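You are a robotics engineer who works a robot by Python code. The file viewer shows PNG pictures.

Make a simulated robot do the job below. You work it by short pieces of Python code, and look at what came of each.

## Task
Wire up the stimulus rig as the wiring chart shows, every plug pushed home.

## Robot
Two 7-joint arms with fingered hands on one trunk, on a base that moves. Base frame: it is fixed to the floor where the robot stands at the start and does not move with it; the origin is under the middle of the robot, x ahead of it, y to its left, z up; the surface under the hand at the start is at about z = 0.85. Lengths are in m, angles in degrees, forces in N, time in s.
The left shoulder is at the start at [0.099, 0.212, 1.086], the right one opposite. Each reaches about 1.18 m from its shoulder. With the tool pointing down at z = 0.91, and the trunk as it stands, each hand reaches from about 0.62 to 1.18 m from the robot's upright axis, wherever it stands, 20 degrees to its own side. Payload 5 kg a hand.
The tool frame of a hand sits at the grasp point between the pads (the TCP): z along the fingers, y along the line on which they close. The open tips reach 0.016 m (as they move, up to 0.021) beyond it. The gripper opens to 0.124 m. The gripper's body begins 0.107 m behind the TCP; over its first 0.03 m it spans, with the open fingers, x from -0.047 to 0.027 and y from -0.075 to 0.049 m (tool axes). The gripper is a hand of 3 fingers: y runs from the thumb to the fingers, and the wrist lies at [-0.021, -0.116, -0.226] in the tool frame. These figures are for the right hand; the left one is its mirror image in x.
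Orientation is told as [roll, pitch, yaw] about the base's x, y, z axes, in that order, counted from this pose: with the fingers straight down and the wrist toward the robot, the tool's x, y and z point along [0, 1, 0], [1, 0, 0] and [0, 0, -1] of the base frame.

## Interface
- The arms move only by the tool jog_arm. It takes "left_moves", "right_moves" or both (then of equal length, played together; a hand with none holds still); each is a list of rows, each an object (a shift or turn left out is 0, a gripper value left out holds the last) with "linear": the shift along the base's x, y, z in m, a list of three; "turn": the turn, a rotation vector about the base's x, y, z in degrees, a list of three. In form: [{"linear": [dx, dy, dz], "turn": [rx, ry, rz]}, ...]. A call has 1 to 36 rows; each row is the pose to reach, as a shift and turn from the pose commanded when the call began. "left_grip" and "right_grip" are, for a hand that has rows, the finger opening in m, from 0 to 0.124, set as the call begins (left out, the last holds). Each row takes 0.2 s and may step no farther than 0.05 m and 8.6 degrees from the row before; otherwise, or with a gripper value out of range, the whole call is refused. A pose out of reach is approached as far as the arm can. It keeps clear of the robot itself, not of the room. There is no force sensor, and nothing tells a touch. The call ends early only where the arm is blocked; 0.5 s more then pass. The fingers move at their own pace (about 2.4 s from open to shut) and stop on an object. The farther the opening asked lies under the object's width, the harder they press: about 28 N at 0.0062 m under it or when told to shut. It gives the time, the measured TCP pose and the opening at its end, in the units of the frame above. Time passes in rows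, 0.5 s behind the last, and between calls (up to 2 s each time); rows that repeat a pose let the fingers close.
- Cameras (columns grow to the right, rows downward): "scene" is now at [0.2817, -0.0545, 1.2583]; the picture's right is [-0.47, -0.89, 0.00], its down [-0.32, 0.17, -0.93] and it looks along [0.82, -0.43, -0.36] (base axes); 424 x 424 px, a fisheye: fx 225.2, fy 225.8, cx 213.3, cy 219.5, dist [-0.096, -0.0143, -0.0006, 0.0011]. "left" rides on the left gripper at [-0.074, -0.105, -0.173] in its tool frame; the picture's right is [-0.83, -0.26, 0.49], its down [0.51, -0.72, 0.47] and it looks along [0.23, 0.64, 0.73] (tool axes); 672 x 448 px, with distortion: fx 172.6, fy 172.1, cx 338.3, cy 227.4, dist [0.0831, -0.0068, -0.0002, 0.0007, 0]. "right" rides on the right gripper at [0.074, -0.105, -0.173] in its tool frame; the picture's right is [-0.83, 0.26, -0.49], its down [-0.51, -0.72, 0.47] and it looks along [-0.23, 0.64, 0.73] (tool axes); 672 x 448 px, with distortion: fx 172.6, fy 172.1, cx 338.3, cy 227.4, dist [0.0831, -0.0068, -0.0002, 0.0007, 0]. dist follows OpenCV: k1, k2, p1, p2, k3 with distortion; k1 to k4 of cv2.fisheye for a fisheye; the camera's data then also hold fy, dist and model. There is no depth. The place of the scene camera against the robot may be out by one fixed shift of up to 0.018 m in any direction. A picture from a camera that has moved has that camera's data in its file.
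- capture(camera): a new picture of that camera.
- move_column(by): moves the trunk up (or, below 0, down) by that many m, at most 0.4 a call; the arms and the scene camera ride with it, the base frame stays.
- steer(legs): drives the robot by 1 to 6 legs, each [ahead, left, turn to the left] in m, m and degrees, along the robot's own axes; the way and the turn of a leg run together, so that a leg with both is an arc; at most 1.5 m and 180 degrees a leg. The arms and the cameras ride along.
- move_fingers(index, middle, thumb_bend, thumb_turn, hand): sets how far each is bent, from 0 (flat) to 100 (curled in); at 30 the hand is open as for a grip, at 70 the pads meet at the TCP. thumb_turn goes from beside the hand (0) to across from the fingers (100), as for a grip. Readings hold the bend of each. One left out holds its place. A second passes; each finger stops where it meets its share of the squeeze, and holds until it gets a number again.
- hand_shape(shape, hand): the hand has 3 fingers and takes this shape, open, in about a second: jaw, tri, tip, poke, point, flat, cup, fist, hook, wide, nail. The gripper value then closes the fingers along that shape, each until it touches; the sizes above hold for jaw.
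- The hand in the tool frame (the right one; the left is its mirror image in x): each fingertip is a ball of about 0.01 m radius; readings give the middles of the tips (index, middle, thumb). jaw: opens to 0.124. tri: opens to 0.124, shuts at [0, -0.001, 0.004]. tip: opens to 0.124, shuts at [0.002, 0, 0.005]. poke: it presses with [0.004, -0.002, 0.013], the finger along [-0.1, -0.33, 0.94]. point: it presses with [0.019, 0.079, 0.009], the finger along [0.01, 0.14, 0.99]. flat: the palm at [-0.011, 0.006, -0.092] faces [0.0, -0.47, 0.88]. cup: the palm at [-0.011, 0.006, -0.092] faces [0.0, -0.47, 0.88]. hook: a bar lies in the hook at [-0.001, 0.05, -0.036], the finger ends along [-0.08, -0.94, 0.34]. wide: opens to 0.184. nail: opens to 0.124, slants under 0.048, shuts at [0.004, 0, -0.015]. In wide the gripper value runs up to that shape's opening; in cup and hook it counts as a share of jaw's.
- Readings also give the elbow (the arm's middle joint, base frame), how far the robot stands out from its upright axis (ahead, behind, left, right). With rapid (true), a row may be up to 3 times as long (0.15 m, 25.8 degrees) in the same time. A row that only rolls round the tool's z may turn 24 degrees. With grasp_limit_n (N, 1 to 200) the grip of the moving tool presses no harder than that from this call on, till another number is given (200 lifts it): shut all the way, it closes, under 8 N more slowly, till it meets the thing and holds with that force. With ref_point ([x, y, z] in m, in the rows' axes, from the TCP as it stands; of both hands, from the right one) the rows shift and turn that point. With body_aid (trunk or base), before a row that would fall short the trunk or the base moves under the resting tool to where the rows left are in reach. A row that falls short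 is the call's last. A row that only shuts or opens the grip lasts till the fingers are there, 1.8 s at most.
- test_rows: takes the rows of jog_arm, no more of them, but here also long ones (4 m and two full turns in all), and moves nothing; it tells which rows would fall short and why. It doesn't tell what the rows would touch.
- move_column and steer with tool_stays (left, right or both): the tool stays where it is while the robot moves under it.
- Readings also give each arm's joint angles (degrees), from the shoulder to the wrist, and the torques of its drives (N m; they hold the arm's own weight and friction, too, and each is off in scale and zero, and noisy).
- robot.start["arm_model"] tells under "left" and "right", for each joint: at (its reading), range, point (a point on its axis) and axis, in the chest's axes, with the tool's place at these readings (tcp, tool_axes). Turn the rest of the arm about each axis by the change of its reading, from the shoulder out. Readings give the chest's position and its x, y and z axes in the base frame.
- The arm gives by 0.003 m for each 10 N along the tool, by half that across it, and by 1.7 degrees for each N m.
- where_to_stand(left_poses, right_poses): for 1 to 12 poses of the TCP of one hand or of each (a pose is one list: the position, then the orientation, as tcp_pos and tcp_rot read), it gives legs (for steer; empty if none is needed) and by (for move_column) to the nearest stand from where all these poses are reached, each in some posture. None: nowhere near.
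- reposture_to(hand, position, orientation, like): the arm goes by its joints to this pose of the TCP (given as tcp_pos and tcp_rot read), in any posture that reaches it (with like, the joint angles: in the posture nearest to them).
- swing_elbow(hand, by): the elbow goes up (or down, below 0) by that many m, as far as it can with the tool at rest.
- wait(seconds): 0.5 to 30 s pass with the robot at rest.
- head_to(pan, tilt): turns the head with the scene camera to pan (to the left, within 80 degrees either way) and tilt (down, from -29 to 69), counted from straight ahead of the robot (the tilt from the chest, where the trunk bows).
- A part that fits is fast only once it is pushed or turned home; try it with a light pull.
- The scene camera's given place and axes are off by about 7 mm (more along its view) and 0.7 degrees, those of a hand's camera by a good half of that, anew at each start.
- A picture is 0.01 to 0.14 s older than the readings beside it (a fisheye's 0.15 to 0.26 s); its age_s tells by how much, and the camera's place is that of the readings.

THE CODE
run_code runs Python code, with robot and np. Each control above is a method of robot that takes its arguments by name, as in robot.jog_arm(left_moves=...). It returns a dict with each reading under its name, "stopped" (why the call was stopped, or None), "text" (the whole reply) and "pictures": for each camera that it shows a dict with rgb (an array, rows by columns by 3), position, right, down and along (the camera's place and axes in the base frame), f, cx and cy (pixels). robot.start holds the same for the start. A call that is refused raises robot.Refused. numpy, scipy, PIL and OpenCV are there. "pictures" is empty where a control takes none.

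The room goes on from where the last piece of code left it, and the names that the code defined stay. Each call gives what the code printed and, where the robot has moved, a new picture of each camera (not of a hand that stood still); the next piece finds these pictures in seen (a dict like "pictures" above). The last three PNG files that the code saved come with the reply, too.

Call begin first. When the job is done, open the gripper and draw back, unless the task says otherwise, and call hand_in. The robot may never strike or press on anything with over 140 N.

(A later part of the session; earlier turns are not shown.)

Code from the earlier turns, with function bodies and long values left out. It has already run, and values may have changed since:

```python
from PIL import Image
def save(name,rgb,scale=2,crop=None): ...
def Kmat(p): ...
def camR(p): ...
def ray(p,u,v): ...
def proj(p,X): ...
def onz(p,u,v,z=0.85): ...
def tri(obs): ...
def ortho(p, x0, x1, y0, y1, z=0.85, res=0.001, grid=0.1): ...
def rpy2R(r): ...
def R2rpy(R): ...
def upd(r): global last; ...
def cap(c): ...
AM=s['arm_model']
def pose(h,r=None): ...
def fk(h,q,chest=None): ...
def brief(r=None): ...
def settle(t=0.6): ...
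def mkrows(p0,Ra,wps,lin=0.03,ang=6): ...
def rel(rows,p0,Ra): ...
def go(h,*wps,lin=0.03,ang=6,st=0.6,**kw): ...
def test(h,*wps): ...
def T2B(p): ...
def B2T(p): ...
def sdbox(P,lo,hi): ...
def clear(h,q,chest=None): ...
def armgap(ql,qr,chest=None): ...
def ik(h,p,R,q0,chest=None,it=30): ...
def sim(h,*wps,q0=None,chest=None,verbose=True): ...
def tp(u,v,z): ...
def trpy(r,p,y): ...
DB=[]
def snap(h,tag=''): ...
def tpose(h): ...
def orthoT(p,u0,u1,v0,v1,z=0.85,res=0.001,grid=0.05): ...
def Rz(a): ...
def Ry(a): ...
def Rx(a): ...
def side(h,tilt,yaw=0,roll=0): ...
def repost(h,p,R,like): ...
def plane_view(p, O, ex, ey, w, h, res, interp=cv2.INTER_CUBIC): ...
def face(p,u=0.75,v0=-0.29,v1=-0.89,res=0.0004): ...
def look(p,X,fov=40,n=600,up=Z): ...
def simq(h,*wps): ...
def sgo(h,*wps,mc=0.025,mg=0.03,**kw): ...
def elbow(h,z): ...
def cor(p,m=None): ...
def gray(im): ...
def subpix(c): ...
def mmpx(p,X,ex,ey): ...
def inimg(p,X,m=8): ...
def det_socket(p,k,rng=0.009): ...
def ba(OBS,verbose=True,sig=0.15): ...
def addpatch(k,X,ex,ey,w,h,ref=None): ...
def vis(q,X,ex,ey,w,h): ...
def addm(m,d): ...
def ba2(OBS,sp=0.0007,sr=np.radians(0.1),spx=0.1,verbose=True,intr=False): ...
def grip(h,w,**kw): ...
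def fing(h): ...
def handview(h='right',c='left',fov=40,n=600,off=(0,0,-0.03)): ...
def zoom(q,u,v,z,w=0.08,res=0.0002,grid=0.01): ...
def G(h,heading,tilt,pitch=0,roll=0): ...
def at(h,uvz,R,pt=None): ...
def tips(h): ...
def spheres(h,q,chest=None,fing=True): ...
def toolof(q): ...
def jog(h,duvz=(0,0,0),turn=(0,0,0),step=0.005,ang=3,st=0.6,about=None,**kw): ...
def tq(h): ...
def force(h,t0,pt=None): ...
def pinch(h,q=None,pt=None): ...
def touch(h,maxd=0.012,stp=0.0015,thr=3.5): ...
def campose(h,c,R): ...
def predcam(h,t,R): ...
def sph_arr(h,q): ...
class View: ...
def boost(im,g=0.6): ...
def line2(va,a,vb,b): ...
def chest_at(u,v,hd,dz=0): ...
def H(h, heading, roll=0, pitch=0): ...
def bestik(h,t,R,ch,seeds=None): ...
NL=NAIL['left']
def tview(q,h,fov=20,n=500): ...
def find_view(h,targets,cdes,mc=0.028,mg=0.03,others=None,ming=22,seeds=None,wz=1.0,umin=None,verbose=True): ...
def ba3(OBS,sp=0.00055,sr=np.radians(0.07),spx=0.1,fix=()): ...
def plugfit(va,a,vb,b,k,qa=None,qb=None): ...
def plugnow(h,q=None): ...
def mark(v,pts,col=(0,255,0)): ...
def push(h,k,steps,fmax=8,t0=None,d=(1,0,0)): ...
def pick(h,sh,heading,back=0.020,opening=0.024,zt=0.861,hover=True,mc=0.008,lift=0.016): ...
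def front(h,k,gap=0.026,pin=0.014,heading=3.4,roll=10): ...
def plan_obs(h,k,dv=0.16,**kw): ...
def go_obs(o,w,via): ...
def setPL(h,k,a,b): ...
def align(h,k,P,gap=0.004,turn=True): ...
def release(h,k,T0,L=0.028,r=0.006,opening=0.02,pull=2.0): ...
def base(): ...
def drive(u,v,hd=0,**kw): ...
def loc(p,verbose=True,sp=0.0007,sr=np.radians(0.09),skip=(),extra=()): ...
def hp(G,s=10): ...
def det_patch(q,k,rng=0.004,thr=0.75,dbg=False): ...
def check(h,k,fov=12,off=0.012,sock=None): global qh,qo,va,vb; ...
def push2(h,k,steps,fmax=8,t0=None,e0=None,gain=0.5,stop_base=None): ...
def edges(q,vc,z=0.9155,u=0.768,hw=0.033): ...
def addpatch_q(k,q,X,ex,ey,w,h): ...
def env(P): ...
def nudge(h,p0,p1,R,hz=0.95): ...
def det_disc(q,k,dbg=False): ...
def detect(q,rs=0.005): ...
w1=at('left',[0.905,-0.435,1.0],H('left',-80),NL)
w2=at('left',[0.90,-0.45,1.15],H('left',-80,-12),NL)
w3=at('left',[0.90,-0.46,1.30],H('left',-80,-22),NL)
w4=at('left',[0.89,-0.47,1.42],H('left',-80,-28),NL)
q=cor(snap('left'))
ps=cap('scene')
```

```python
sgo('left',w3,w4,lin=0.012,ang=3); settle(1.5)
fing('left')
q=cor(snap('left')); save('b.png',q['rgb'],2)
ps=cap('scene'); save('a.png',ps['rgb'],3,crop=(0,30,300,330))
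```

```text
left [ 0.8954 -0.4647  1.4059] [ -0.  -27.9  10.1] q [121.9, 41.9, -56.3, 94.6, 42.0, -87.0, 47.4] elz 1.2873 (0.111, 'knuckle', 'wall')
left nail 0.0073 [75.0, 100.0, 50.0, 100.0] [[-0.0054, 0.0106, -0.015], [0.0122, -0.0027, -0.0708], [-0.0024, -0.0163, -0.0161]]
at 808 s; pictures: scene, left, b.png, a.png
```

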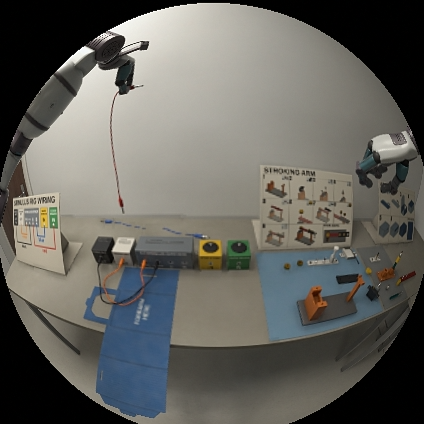

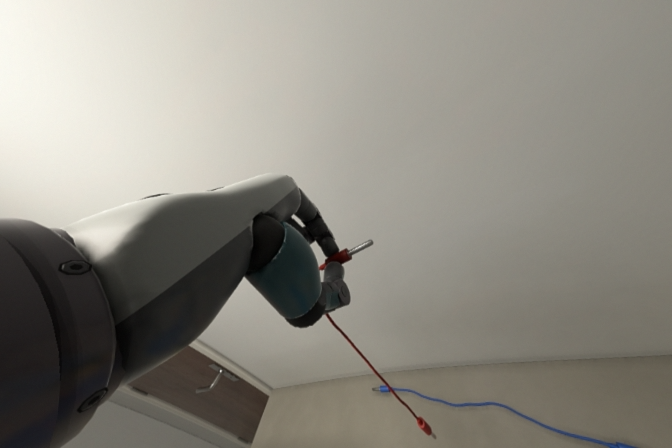

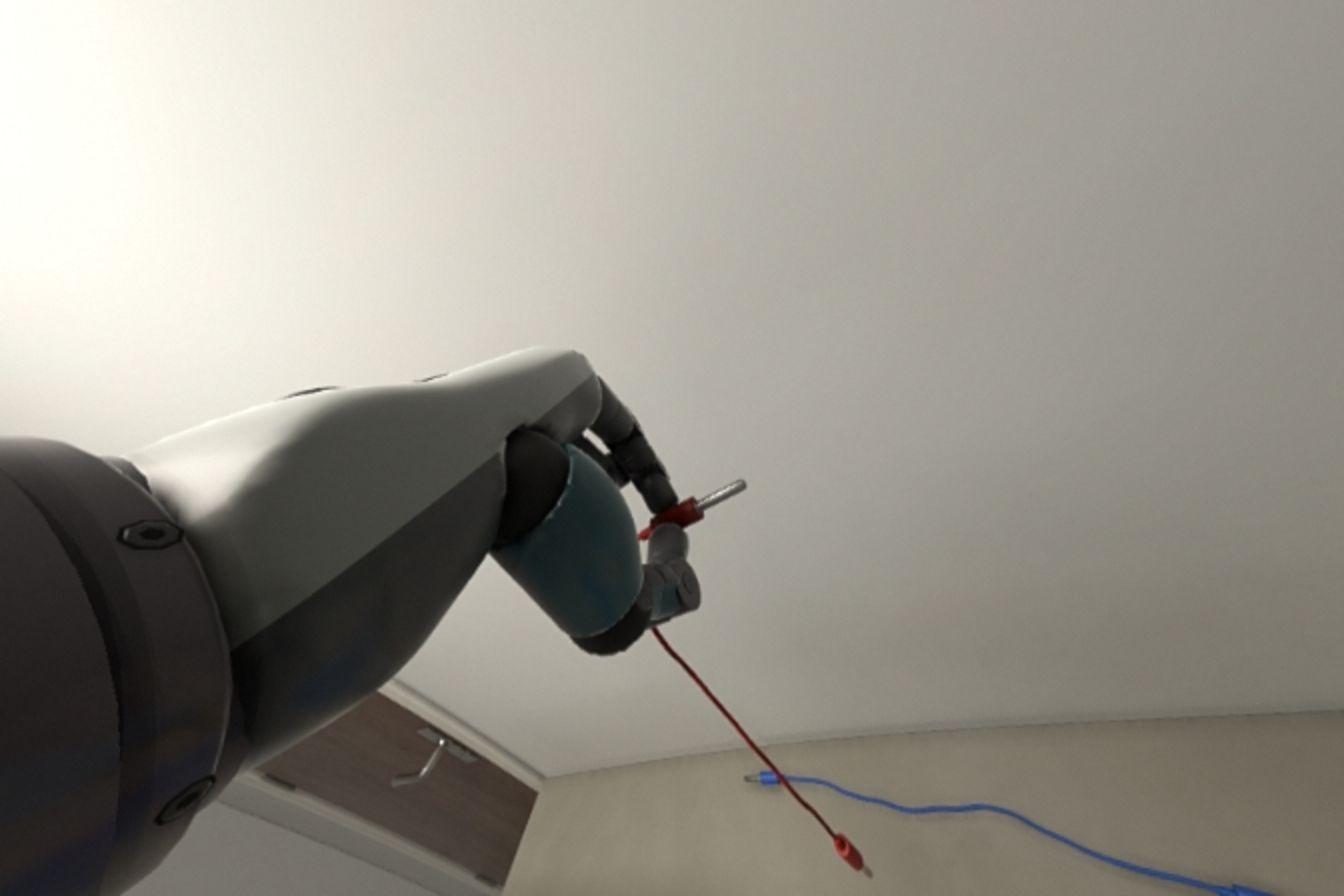

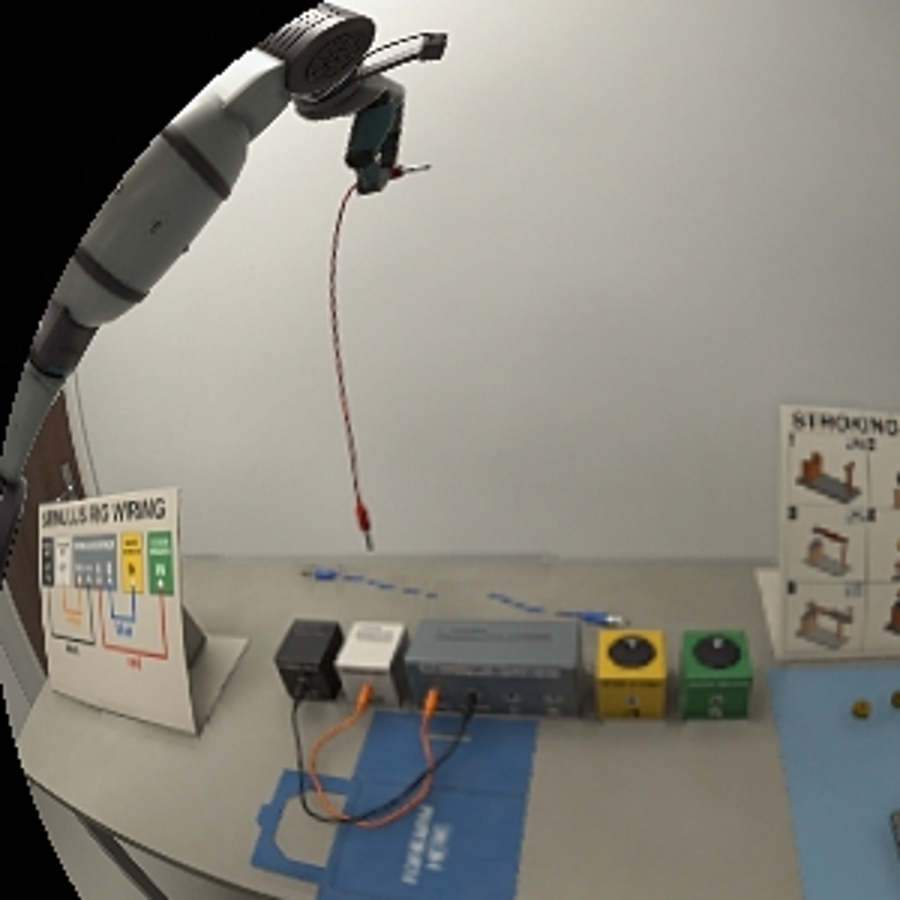

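```python
X,e=tri([(ps,123,212.7),(q,434.5,438)]); print(B2T(X),e,pinch('left'))
# plan for the stand in front of EL
for (u_,v_) in [(-0.09,-0.9),(-0.09,-0.95),(-0.06,-0.9)]:
    ch=chest_at(u_,v_,0,0.005)
    wf=front('left','EL',0.026,roll=10)
    print((u_,v_),bestik('left',*wf,ch),bestik('left',*front('left','EL',-0.03,roll=10),ch))
```

```text
[ 0.8728 -0.4028  0.9943] [array([ 1.6, -0.1]), array([-2.8,  1.6])] [ 0.8889 -0.4699  1.4196]
(-0.09, -0.9) (np.float64(0.0), np.float64(-10.0), [112.0, 26.0, -97.0, 89.0, 75.0, -105.0, 157.0]) (np.float64(0.0), np.float64(-15.0), [116.0, 21.0, -103.0, 78.0, 78.0, -100.0, 150.0])
(-0.09, -0.95) (np.float64(0.0), np.float64(-10.0), [112.0, 31.0, -97.0, 91.0, 74.0, -105.0, 154.0]) (np.float64(0.0), np.float64(-16.0), [116.0, 26.0, -103.0, 81.0, 77.0, -99.0, 148.0])
(-0.06, -0.9) (np.float64(0.0), np.float64(-9.0), [112.0, 28.0, -98.0, 94.0, 76.0, -106.0, 160.0]) (np.float64(0.0), np.float64(-10.0), [112.0, 24.0, -96.0, 84.0, 74.0, -105.0, 153.0])
at 808 s; pictures: none, as the robot has not moved
```

```python
drive(-0.09,-0.95); settle(1.0); brief(); fing('left')
q=cor(snap('left')); save('b.png',q['rgb'],2)
ps=cap('scene'); save('a.png',ps['rgb'],2)
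```

```text
base [-0.094 -0.949  0.9  ] (array([ 0.7873, -0.6907,  1.4052]), array([ -0. , -27.9,  10.1])) (array([ 0.4796, -1.2953,  1.2425]), array([-25.4,   0.1,  70. ]))
t 813.7 base [-0.2527, -0.9193, -8.8] chest [-0.1953, -0.9282, 1.247] bow 27.0 trunk [-0.432, 0.132] out [0.925, 0.26, 0.605, 0.763]
  left [0.6598, -0.8134, 1.4052] [0.0, -27.9, 0.4] w 0.0062 nail q [121.8, 41.9, -56.3, 94.6, 42.0, -87.0, 47.4] el [0.2715, -0.4878, 1.2867]
  right [0.2545, -1.3575, 1.2425] [-25.4, 0.1, 60.3] w 0.0255 nail q [78.1, 74.7, -12.7, 124.8, 99.6, -84.0, -30.9] el [-0.158, -1.6112, 1.1805]
left nail 0.0062 [75.0, 100.0, 50.0, 100.0] [[-0.0054, 0.0106, -0.015], [0.0122, -0.0027, -0.0708], [-0.0045, -0.0171, -0.016]]
at 814 s; pictures: scene, right, left, b.png, a.png
```

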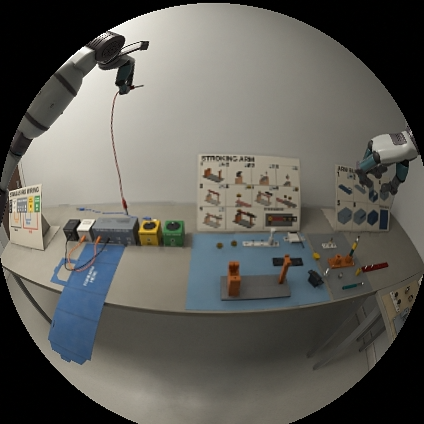

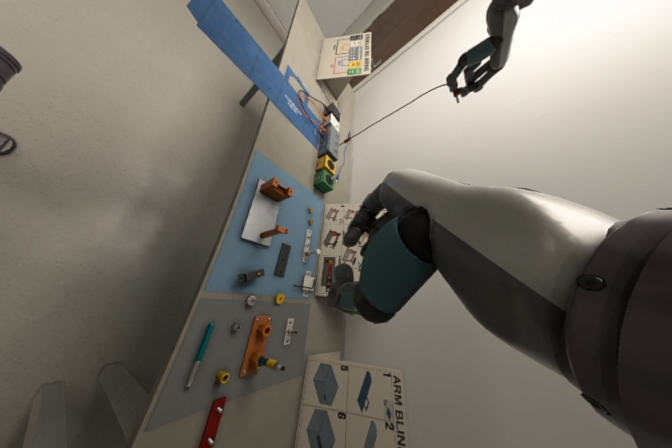

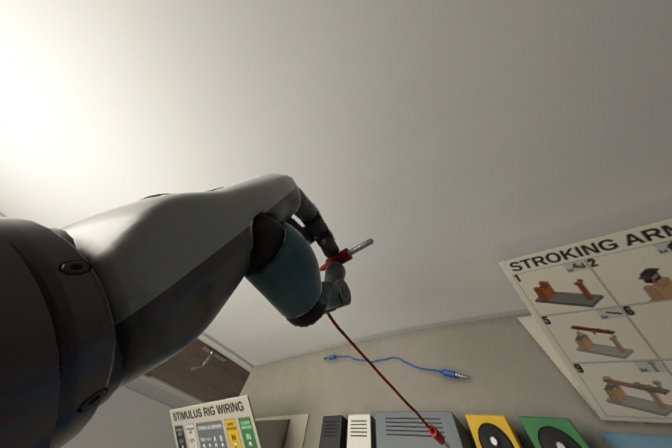

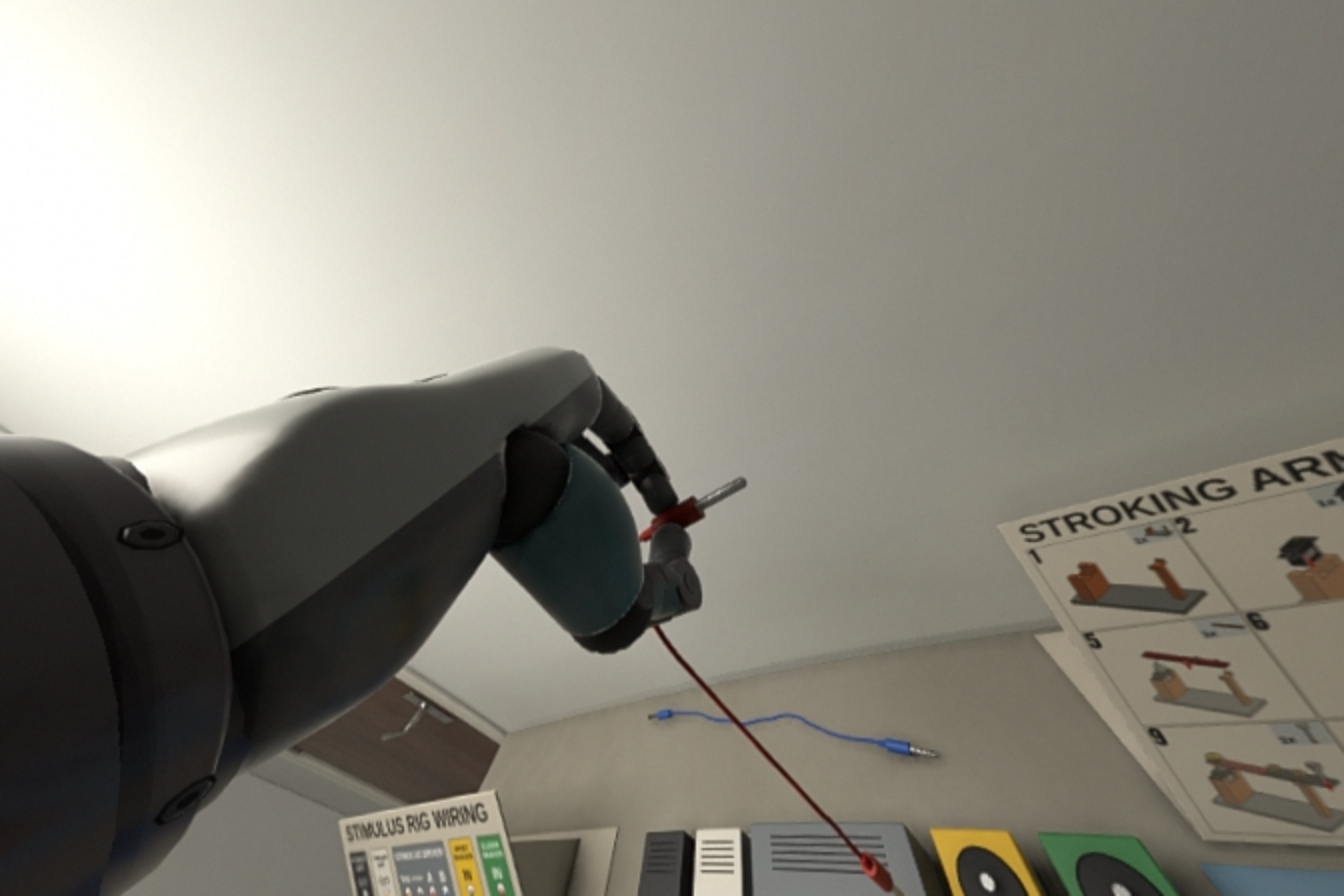

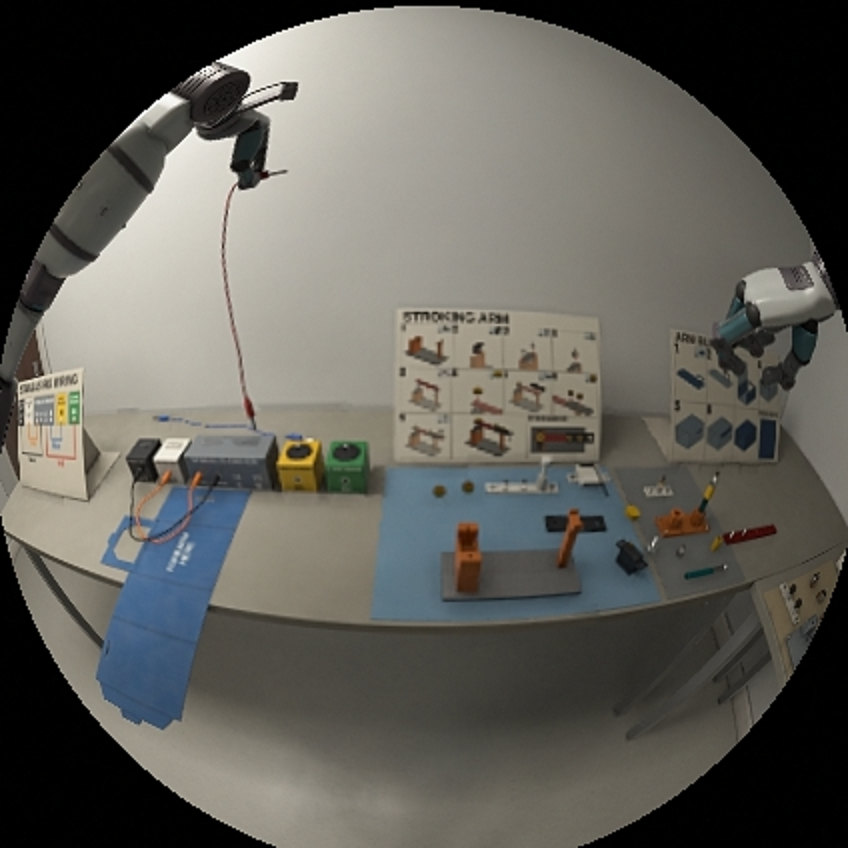

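```python
w1=at('left',[0.60,-0.72,1.41],H('left',-80,-22),NL)
w2=at('left',[0.59,-0.725,1.29],H('left',-80,-15),NL)
w3=at('left',[0.585,-0.80,1.21],H('left',-80,-8),NL)
w4=at('left',[0.58,-0.86,1.10],H('left',-75,0),NL)
sim('left',w1,w2,w3,w4)
sgo('left',w1,lin=0.012,ang=3); settle(1.5)
sgo('left',w2,lin=0.01,ang=3); settle(1.0)
q=cor(snap('left')); ps=cap('scene'); save('a.png',ps['rgb'],3,crop=(0,80,300,330)); fing('left')
```

```text
sim err 0.0000 clear (0.255, 'knuckle', 'wall') gap (0.273, 'upper', 'upper') q [ 123.   49.  -51.  117.   54. -106.   58.] elbow [ 0.24 -0.44  1.29]
 sim err 0.0000 clear (0.322, 'upper', 'sheet') gap (0.273, 'upper', 'upper') q [ 114.   52.  -53.  124.   55. -104.   64.] elbow [ 0.22 -0.41  1.24]
 sim err 0.0000 clear (0.297, 'upper', 'sheet') gap (0.273, 'upper', 'upper') q [ 110.   45.  -58.  125.   54. -107.   72.] elbow [ 0.26 -0.47  1.21]
 sim err 0.0000 clear (0.199, 'knuckle', 'stuff') gap (0.253, 'cam', 'knuckle') q [ 103.   38.  -64.  123.   50. -110.   82.] elbow [ 0.28 -0.52  1.16]
left [ 0.6055 -0.7139  1.397 ] [ -0.1 -22.1  10.1] q [123.2, 48.8, -50.9, 117.2, 54.2, -105.8, 57.9] elz 1.2932 (0.345, 'upper', 'sheet')
  resid left [0.0012 0.0007 0.0015] [ 0.0005 -0.1    -0.    ]
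left [ 0.5922 -0.7212  1.2735] [ -0.  -14.9  10. ] q [112.8, 52.3, -52.7, 124.1, 54.5, -104.0, 63.8] elz 1.2398 (0.321, 'upper', 'sheet')
left nail 0.0061 [74.0, 100.0, 50.0, 100.0] [[-0.0064, 0.0119, -0.0144], [0.0122, -0.0027, -0.0708], [-0.003, -0.016, -0.0172]]
at 826 s; pictures: scene, left, a.png
```

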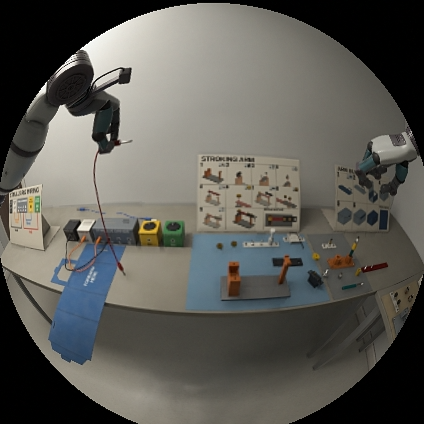

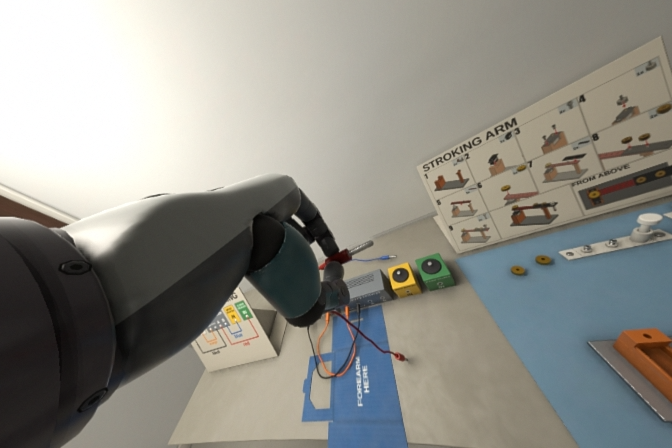

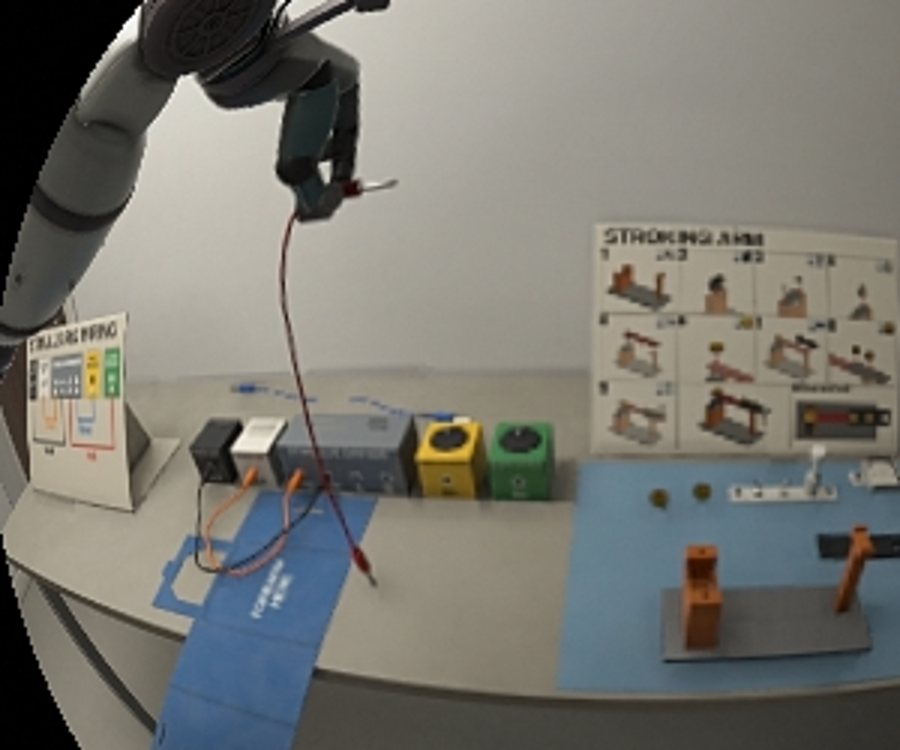

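```python
w2b=at('left',[0.59,-0.75,1.268],H('left',-80,-12),NL)
sgo('left',w2b,w3,w4,lin=0.01,ang=3); settle(0.8)
q=loc(snap('left')); ps=cap('scene'); save('a.png',ps['rgb'],3,crop=(0,130,300,330)); fing('left')
Image.fromarray(orthoT(q,0.45,0.8,-0.95,-0.5,0.857,0.0006)).save('b.png')
```

```text
left [ 0.5789 -0.8557  1.0837] [ 0.1  0.1 14.7] q [112.6, 41.0, -74.6, 122.8, 55.8, -103.2, 87.0] elz 1.2148 (0.202, 'knuckle', 'stuff')
loc: none
left nail 0.006 [75.0, 100.0, 50.0, 100.0] [[-0.0069, 0.012, -0.0147], [0.0122, -0.0027, -0.0708], [-0.0025, -0.0171, -0.0163]]
at 833 s; pictures: scene, left, a.png, b.png
```

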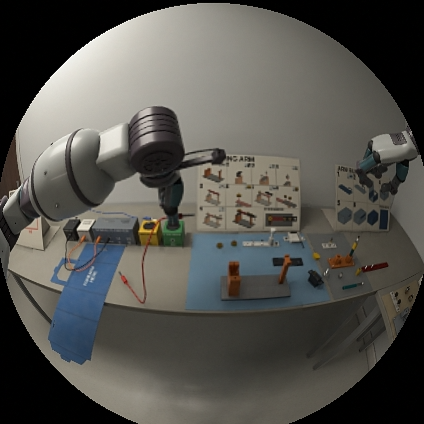

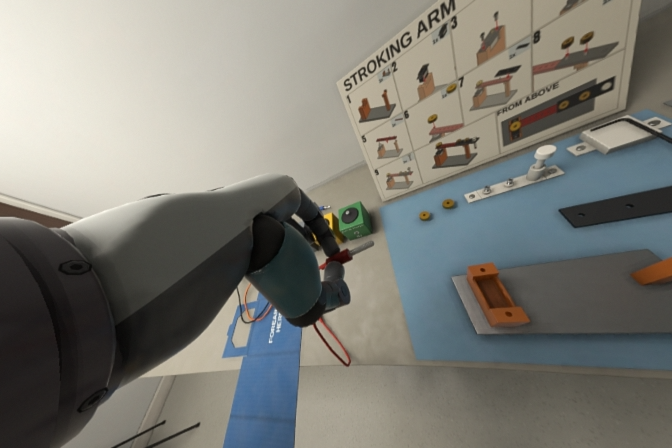

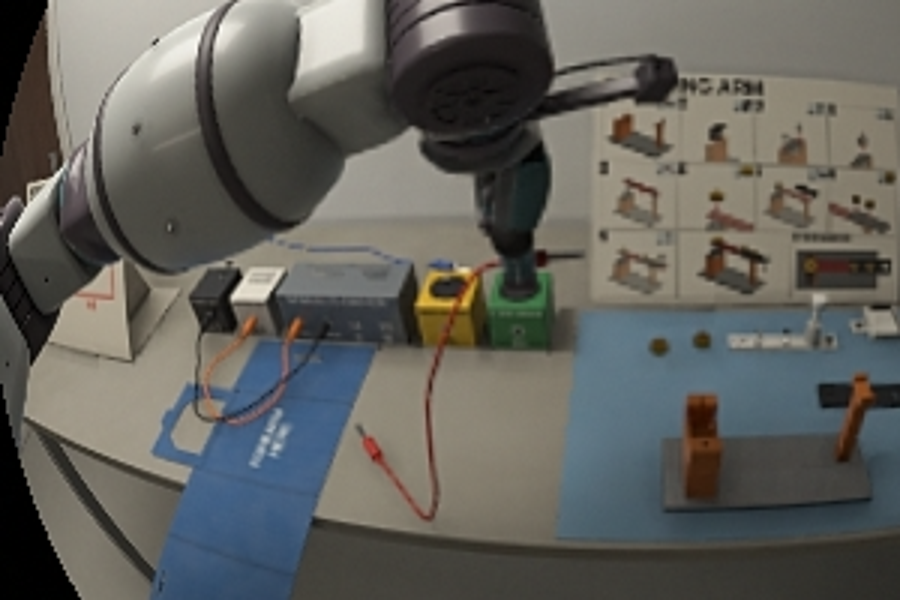

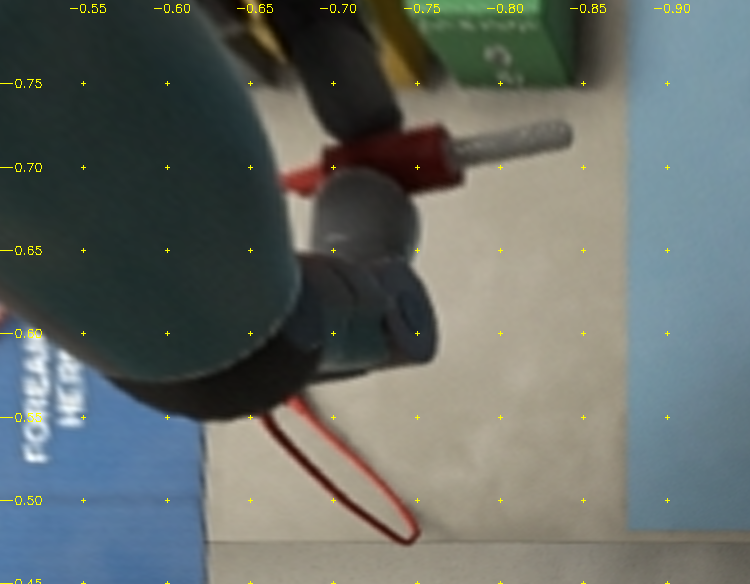

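```python
w5=at('left',[0.65,-0.85,1.06],H('left',-50,3),NL)
w6=at('left',[0.665,-0.82,0.98],H('left',-5,10),NL)
wf=front('left','EL',0.026,roll=10)
sim('left',w5,w6,wf)
sgo('left',w5,w6,lin=0.012,ang=4); settle(0.6); fing('left')
q=loc(snap('left')); ps=cap('scene'); save('a.png',ps['rgb'],3,crop=(0,130,300,330))
Image.fromarray(orthoT(q,0.45,0.8,-0.95,-0.5,0.857,0.0006)).save('b.png')
```

```text
sim err 0.0000 clear (0.161, 'knuckle', 'stuff') gap (0.255, 'cam', 'knuckle') q [ 110.   34.  -77.  108.   54. -112.  103.] elbow [ 0.3  -0.55  1.2 ]
 sim err 0.0000 clear (0.098, 'knuckle', 'boxes') gap (0.273, 'upper', 'upper') q [ 111.   31.  -85.   95.   70. -115.  145.] elbow [ 0.31 -0.58  1.19]
 sim err 0.0000 clear (0.041, 'knuckle', 'table') gap (0.273, 'upper', 'upper') q [ 105.   30.  -87.   91.   67. -111.  151.] elbow [ 0.31 -0.58  1.15]
  resid left [-0.0011  0.0008 -0.0026] [-0.171  -0.2609 -0.2482]
left [ 0.662  -0.8229  0.9673] [ 0.3  9.9 85.3] q [124.8, 29.9, -103.2, 95.1, 81.5, -103.3, 148.1] elz 1.2813 (0.1, 'knuckle', 'boxes')
left nail 0.0063 [75.0, 100.0, 50.0, 100.0] [[-0.0061, 0.0119, -0.0142], [0.0122, -0.0027, -0.0708], [-0.0038, -0.0157, -0.0156]]
loc left 5 d [-0.9 -0.7  0.1] [-0.06 -0.09 -0.02] med 0.06 bad [('slotR', 0.6)]
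at 838 s; pictures: scene, left, a.png, b.png
```

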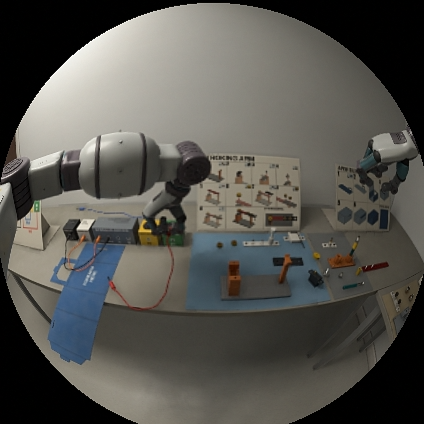

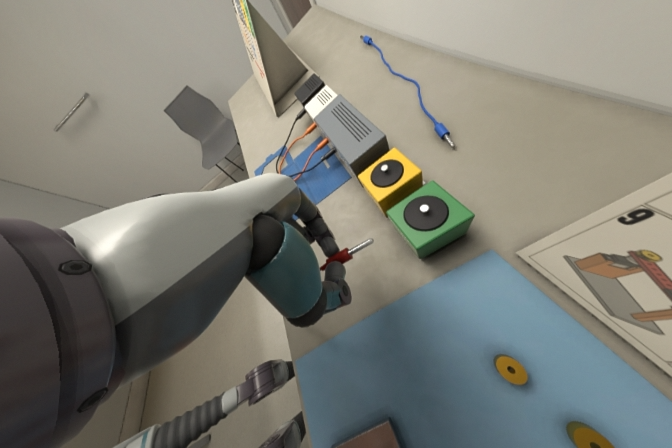

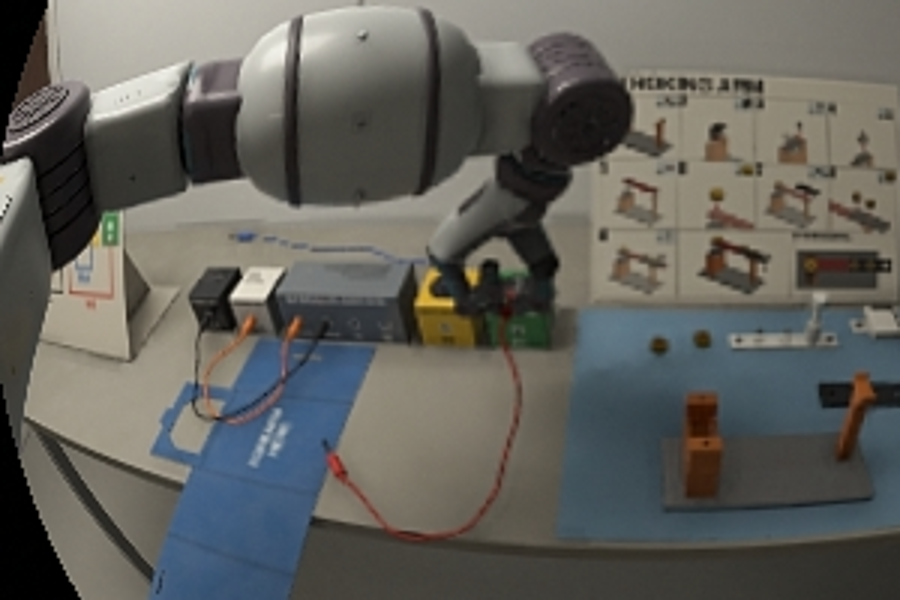

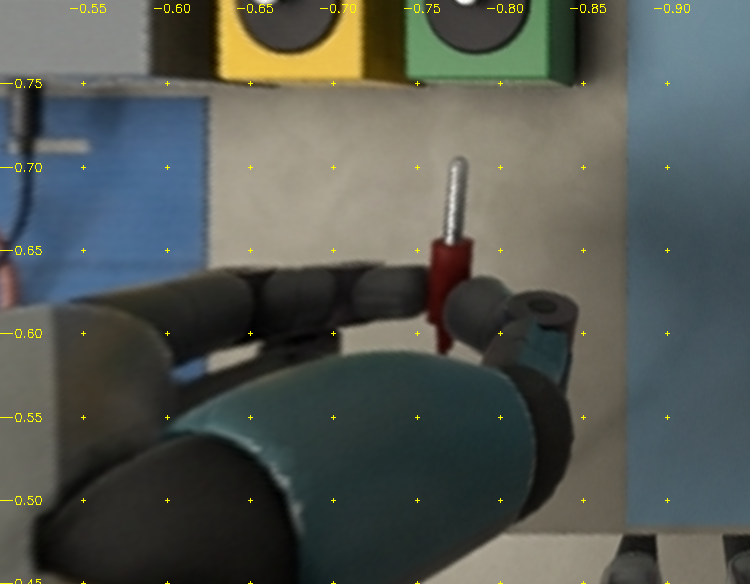

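```python
sgo('left',wf,mc=0.02,lin=0.01); grip('left',0,grasp_limit_n=22); fing('left')
for dv in (0.12,0.16):
    w,via=plan_obs('left','EL',dv=dv)
q=loc(snap('left')); ps=cap('scene'); save('a.png',ps['rgb'],3,crop=(0,130,300,330))
```

```text
resid left [ 0.0024 -0.0006  0.0008] [-0.0436  0.5006  0.3136]
left [ 0.6648 -0.8096  0.8712] [-0.5  9.9 93. ] q [117.9, 28.8, -105.9, 91.2, 78.4, -98.8, 155.4] elz 1.2319 (0.04, 'knuckle', 'table')
left nail 0.0057 [75.0, 100.0, 50.0, 100.0] [[-0.0124, 0.0091, -0.0153], [0.0122, -0.0027, -0.0708], [-0.001, -0.0148, -0.0171]]
view cam [ 0.671 -1.057  0.962] cost 0.0101 clear 0.027 gap 0.029 q [ 90.  34. -71.  91.  34. -29. -44.] elz 1.06 uv [[336.0, 99.0], [342.0, 42.0]] tcp [ 0.857 -0.954  0.961] [-68.   4.  89.]
view cam [ 0.671 -1.061  0.971] cost 0.0066 clear 0.027 gap 0.029 q [ 95.  34. -75.  86.  68. -30. -61.] elz 1.09 uv [[330.0, 141.0], [325.0, 101.0]] tcp [ 0.841 -0.941  0.927] [-52.  -0.  95.]
loc left 5 d [-1.4 -1.   0.4] [-0.04 -0.05  0.07] med 0.07 bad [('slotR', 1.0)]
at 842 s; pictures: scene, left, a.png
```

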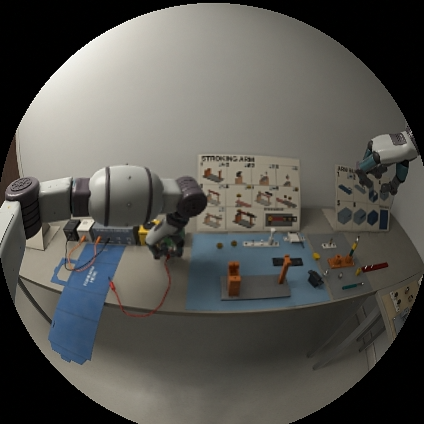

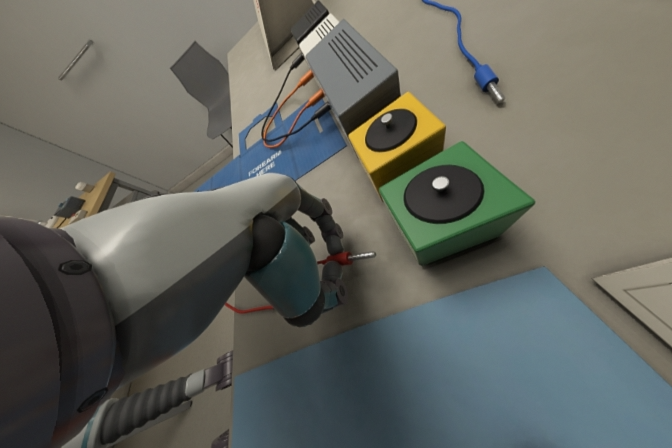

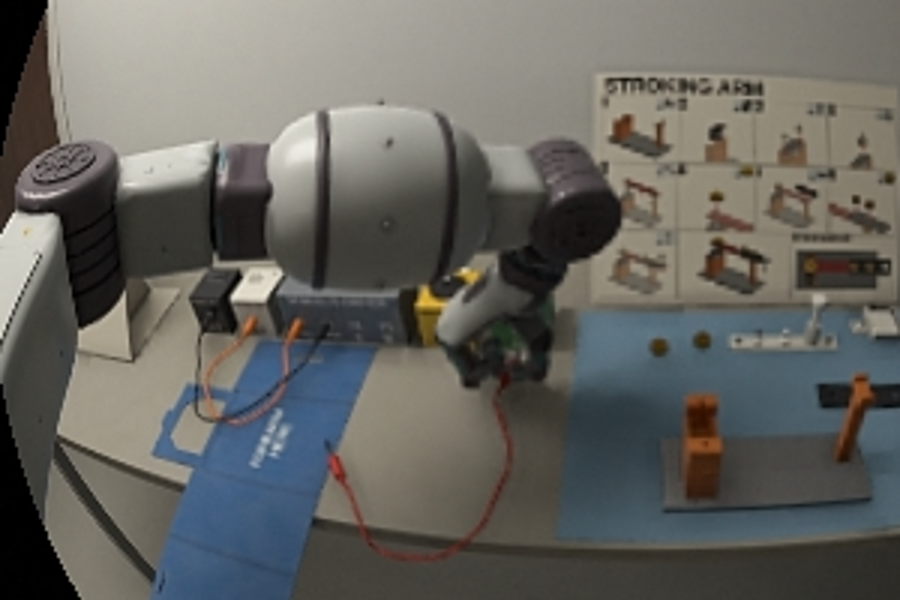

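```python
settle(1.0); fing('left')
q=loc(snap('left'))
old=[p for p in DB if p['cam']=='left'][-3]
i0=tview(cor(old),'left',fov=26,n=600); i1=tview(q,'left',fov=26,n=600)
Image.fromarray(np.hstack([i0,i1])).save('a.png')
Image.fromarray(boost(zoom(q,0.695,-0.809,0.882,w=0.14,res=0.0002),0.7)).save('b.png')
```

```text
left nail 0.0048 [75.0, 100.0, 50.0, 100.0] [[-0.0137, 0.0091, -0.0147], [0.0122, -0.0027, -0.0708], [-0.0014, -0.0151, -0.0162]]
loc left 5 d [-1.4 -1.   0.3] [-0.04 -0.06  0.07] med 0.08 bad [('slotR', 0.9)]
at 844 s; pictures: scene, a.png, b.png
```

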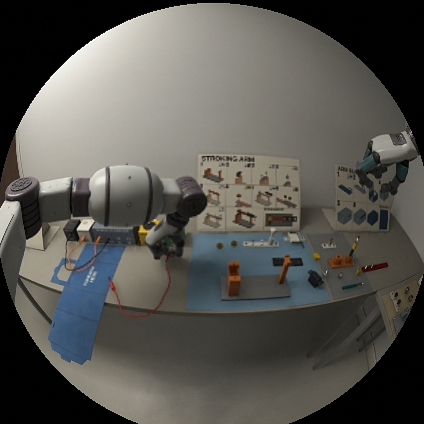

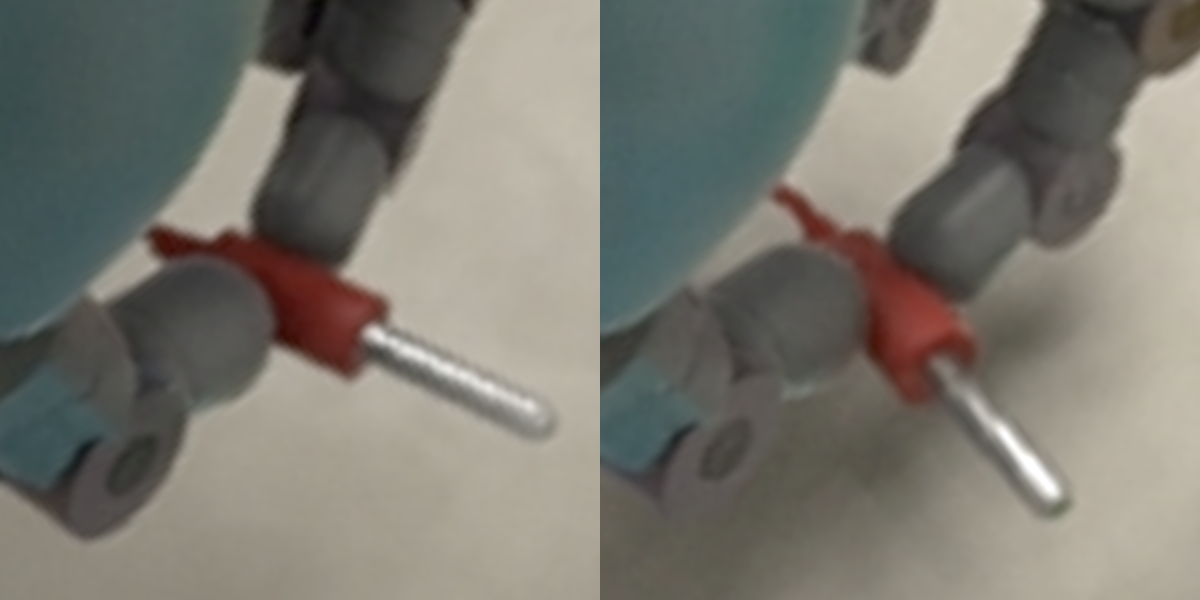

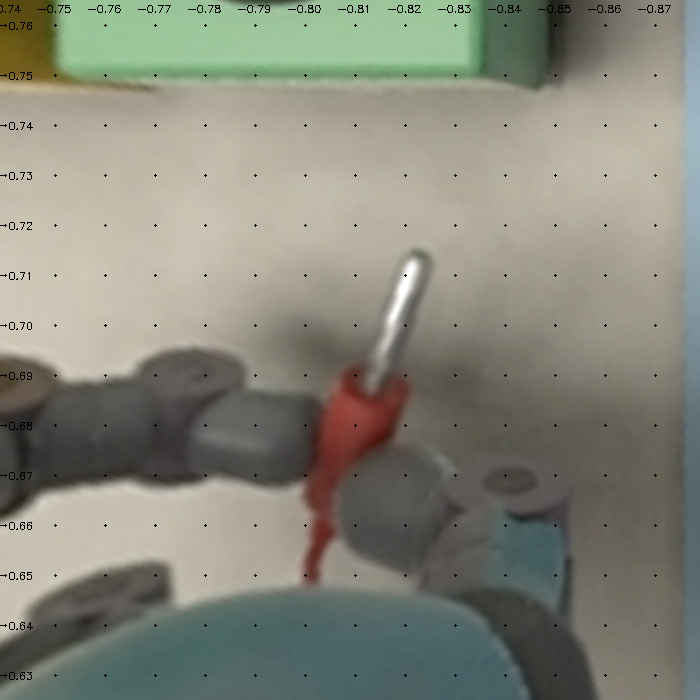

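```python
grip('left',0,grasp_limit_n=10); fing('left')
wd=at('left',[0.66,-0.80,0.872],H('left',3,0),NL)
sgo('left',wd,mc=0.0,lin=0.005,ang=2); fing('left')
ok=touch('left',maxd=0.016,thr=2.5); print(ok,pinch('left'))
q=loc(snap('left')); i0=tview(q,'left',fov=26,n=600)
grip('left',0.025,grasp_limit_n=5); fing('left')
jog('left',(0,0,0.03),step=0.006)
q=loc(snap('left')); i1=tview(q,'left',fov=26,n=600)
Image.fromarray(np.hstack([i0,i1])).save('a.png')
Image.fromarray(boost(zoom(q,0.68,-0.80,0.857,w=0.14,res=0.0002),0.7)).save('b.png')
```

```text
left nail 0.0051 [75.0, 100.0, 50.0, 100.0] [[-0.0054, 0.0117, -0.0138], [0.0122, -0.0027, -0.0708], [-0.0063, -0.0157, -0.0163]]
  resid left [-0.0015 -0.0014  0.0005] [ 0.1105  0.0882 -0.6001]
left [ 0.6572 -0.7986  0.856 ] [-0.1  0.1 93.6] q [117.6, 25.0, -109.4, 89.5, 76.4, -104.9, 157.6] elz 1.2285 (0.034, 'knuckle', 'table')
left nail 0.0051 [75.0, 100.0, 50.0, 100.0] [[-0.0054, 0.0117, -0.0138], [0.0122, -0.0027, -0.0708], [-0.0048, -0.0152, -0.0157]]
   [ 0.6623 -0.7986  0.8712] [-0.1 -0.3 -0.3]
   [ 0.661  -0.7999  0.8686] [ 0.5 -0.8 -0.3]
   [ 0.6618 -0.7993  0.868 ] [-0.6 -0.2  1.4]
   [ 0.6619 -0.7999  0.8659] [-0.4 -0.3  0.2]
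   [ 0.6612 -0.7993  0.865 ] [ 0.4  0.1 -0.2]
   [ 0.6621 -0.8005  0.8636] [-0.6 -0.3 -0.4]
   [ 0.6614 -0.8006  0.8622] [-0.5 -0.2  1.6]
   [ 0.6614 -0.8006  0.8618] [-0.2 -0.2  4.3]
True [ 0.6614 -0.8006  0.8618]
loc left ['ventR2', 'slotR', 'dEL'] d [-0.5 -1.1  0.4] [-0.1  -0.03  0.01] med 0.09 bad [('slotR', 0.8)]
left nail 0.0282 [71.0, 93.0, 50.0, 100.0] [[-0.0045, 0.0241, -0.0153], [0.0135, -0.0039, -0.057], [-0.003, -0.0234, -0.0162]]
loc left ['ventR2', 'slotR', 'dEL'] d [-1.3 -1.1  0.6] [-0.03 -0.08  0.03] med 0.17 bad [('slotR', 0.6)]
at 859 s; pictures: scene, left, a.png, b.png
```

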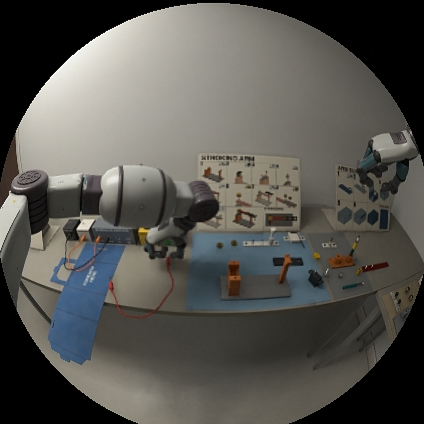

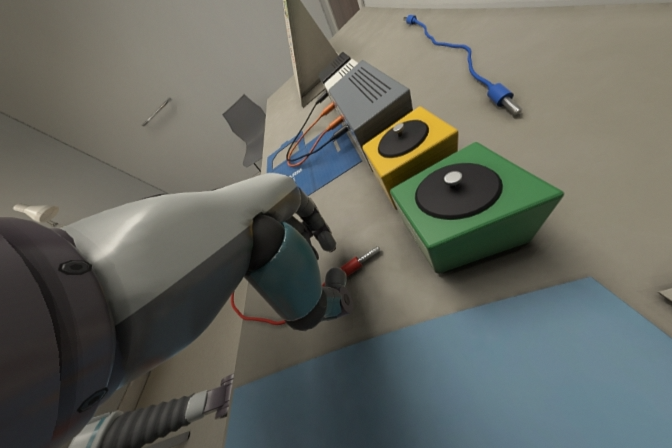

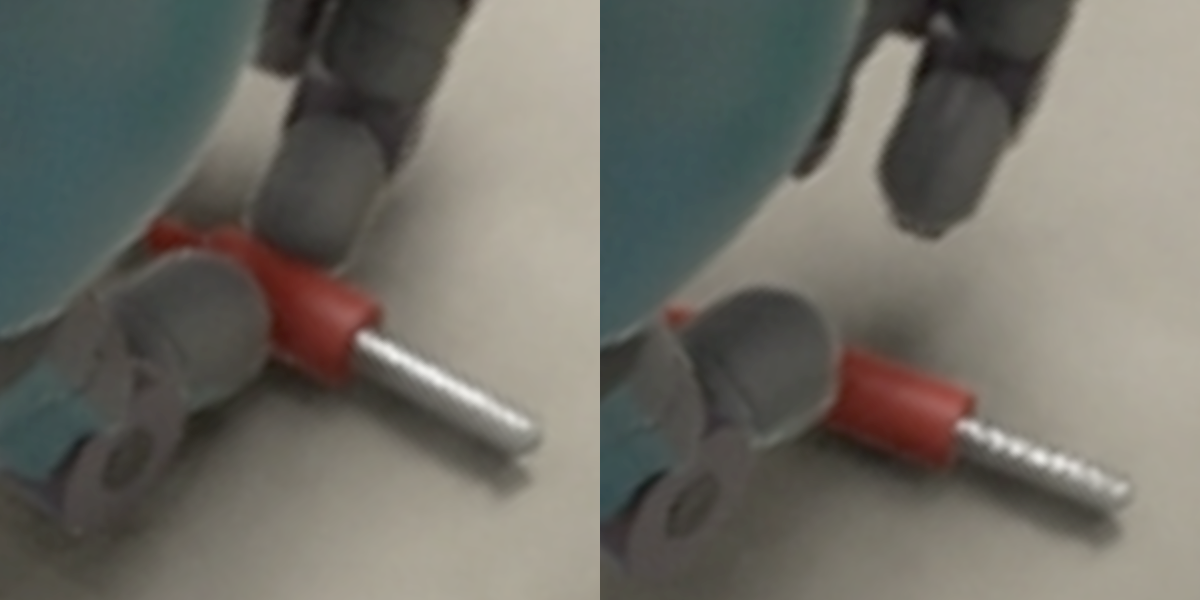

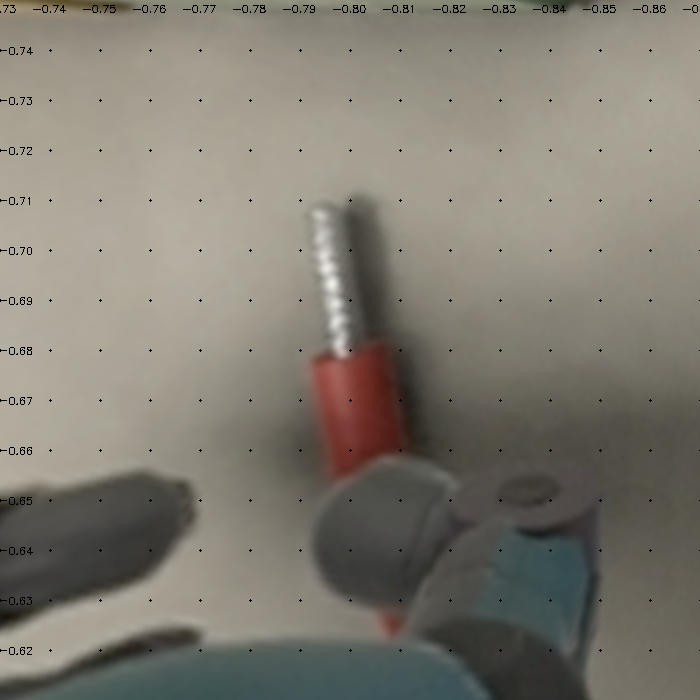

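```python
print(AM['left']['range'])
pick('left',(0.680,-0.800),8,back=0.019,opening=0.026,hover=True)
brief()
```

```text
[[-66.0, 170.0], [-23.0, 147.0], [-147.0, 147.0], [2.0, 144.0], [-164.0, 164.0], [-115.0, 115.0], [-172.0, 172.0]]
left [ 0.6578 -0.8036  0.8807] [ 0.4  0.2 97.6] q [121.8, 23.7, -112.1, 88.5, 82.8, -104.8, 160.3] elz 1.2558 (0.058, 'knuckle', 'table')
loc left ['ventR2', 'slotR', 'dEL'] d [-0.  -0.4  0.3] [-0.06 -0.03  0.07] med 0.22 bad [('slotR', 0.6)]
loc left ['ventR2', 'slotR', 'dEL'] d [-0.7 -0.2  0.8] [-0.04 -0.03  0.12] med 0.21 bad [('slotR', 0.7)]
   [ 0.6615 -0.8038  0.863 ] [-0.6  0.4 -0.4]
   [ 0.6619 -0.803   0.8623] [-0.5 -0.6  0. ]
   [ 0.664  -0.8027  0.8607] [-0.3 -0.1  1.6]
   [ 0.6643 -0.8028  0.8607] [ 0.5 -0.5  4.8]
loc left ['ventR2', 'slotR', 'dEL'] d [-0.  -0.4 -0.1] [-0.1  -0.06  0.03] med 0.13 bad [('slotR', 0.7)]
down True [ 0.6618 -0.8021  0.8616] want [ 0.6612 -0.8026]
left nail 0.0093 [74.0, 99.0, 50.0, 100.0] [[-0.0057, 0.0135, -0.0143], [0.0127, -0.0029, -0.0675], [-0.0035, -0.0161, -0.0167]]
left nail 0.0093 [74.0, 99.0, 50.0, 100.0] [[-0.0062, 0.0114, -0.0148], [0.0127, -0.0029, -0.0675], [-0.0035, -0.0161, -0.0167]]
left nail 0.006 [75.0, 100.0, 50.0, 100.0] [[-0.0075, 0.0108, -0.0141], [0.0126, -0.0038, -0.0707], [-0.0023, -0.0166, -0.0164]]
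t 874.5 base [-0.2527, -0.9193, -8.8] chest [-0.1948, -0.9274, 1.2459] bow 27.1 trunk [-0.432, 0.132] out [0.857, 0.26, 0.461, 0.763]
  left [0.5142, -0.9016, 0.8592] [0.2, -0.1, 87.8] w 0.006 nail q [120.2, 23.2, -112.8, 87.4, 81.6, -103.6, 160.6] el [0.3303, -0.6356, 1.2434]
  right [0.2539, -1.3582, 1.2433] [-25.3, 0.1, 60.2] w 0.0255 nail q [78.7, 75.0, -13.2, 124.7, 99.8, -83.9, -30.9] el [-0.1583, -1.6125, 1.1802]
at 874 s; pictures: scene, left, a.png
```

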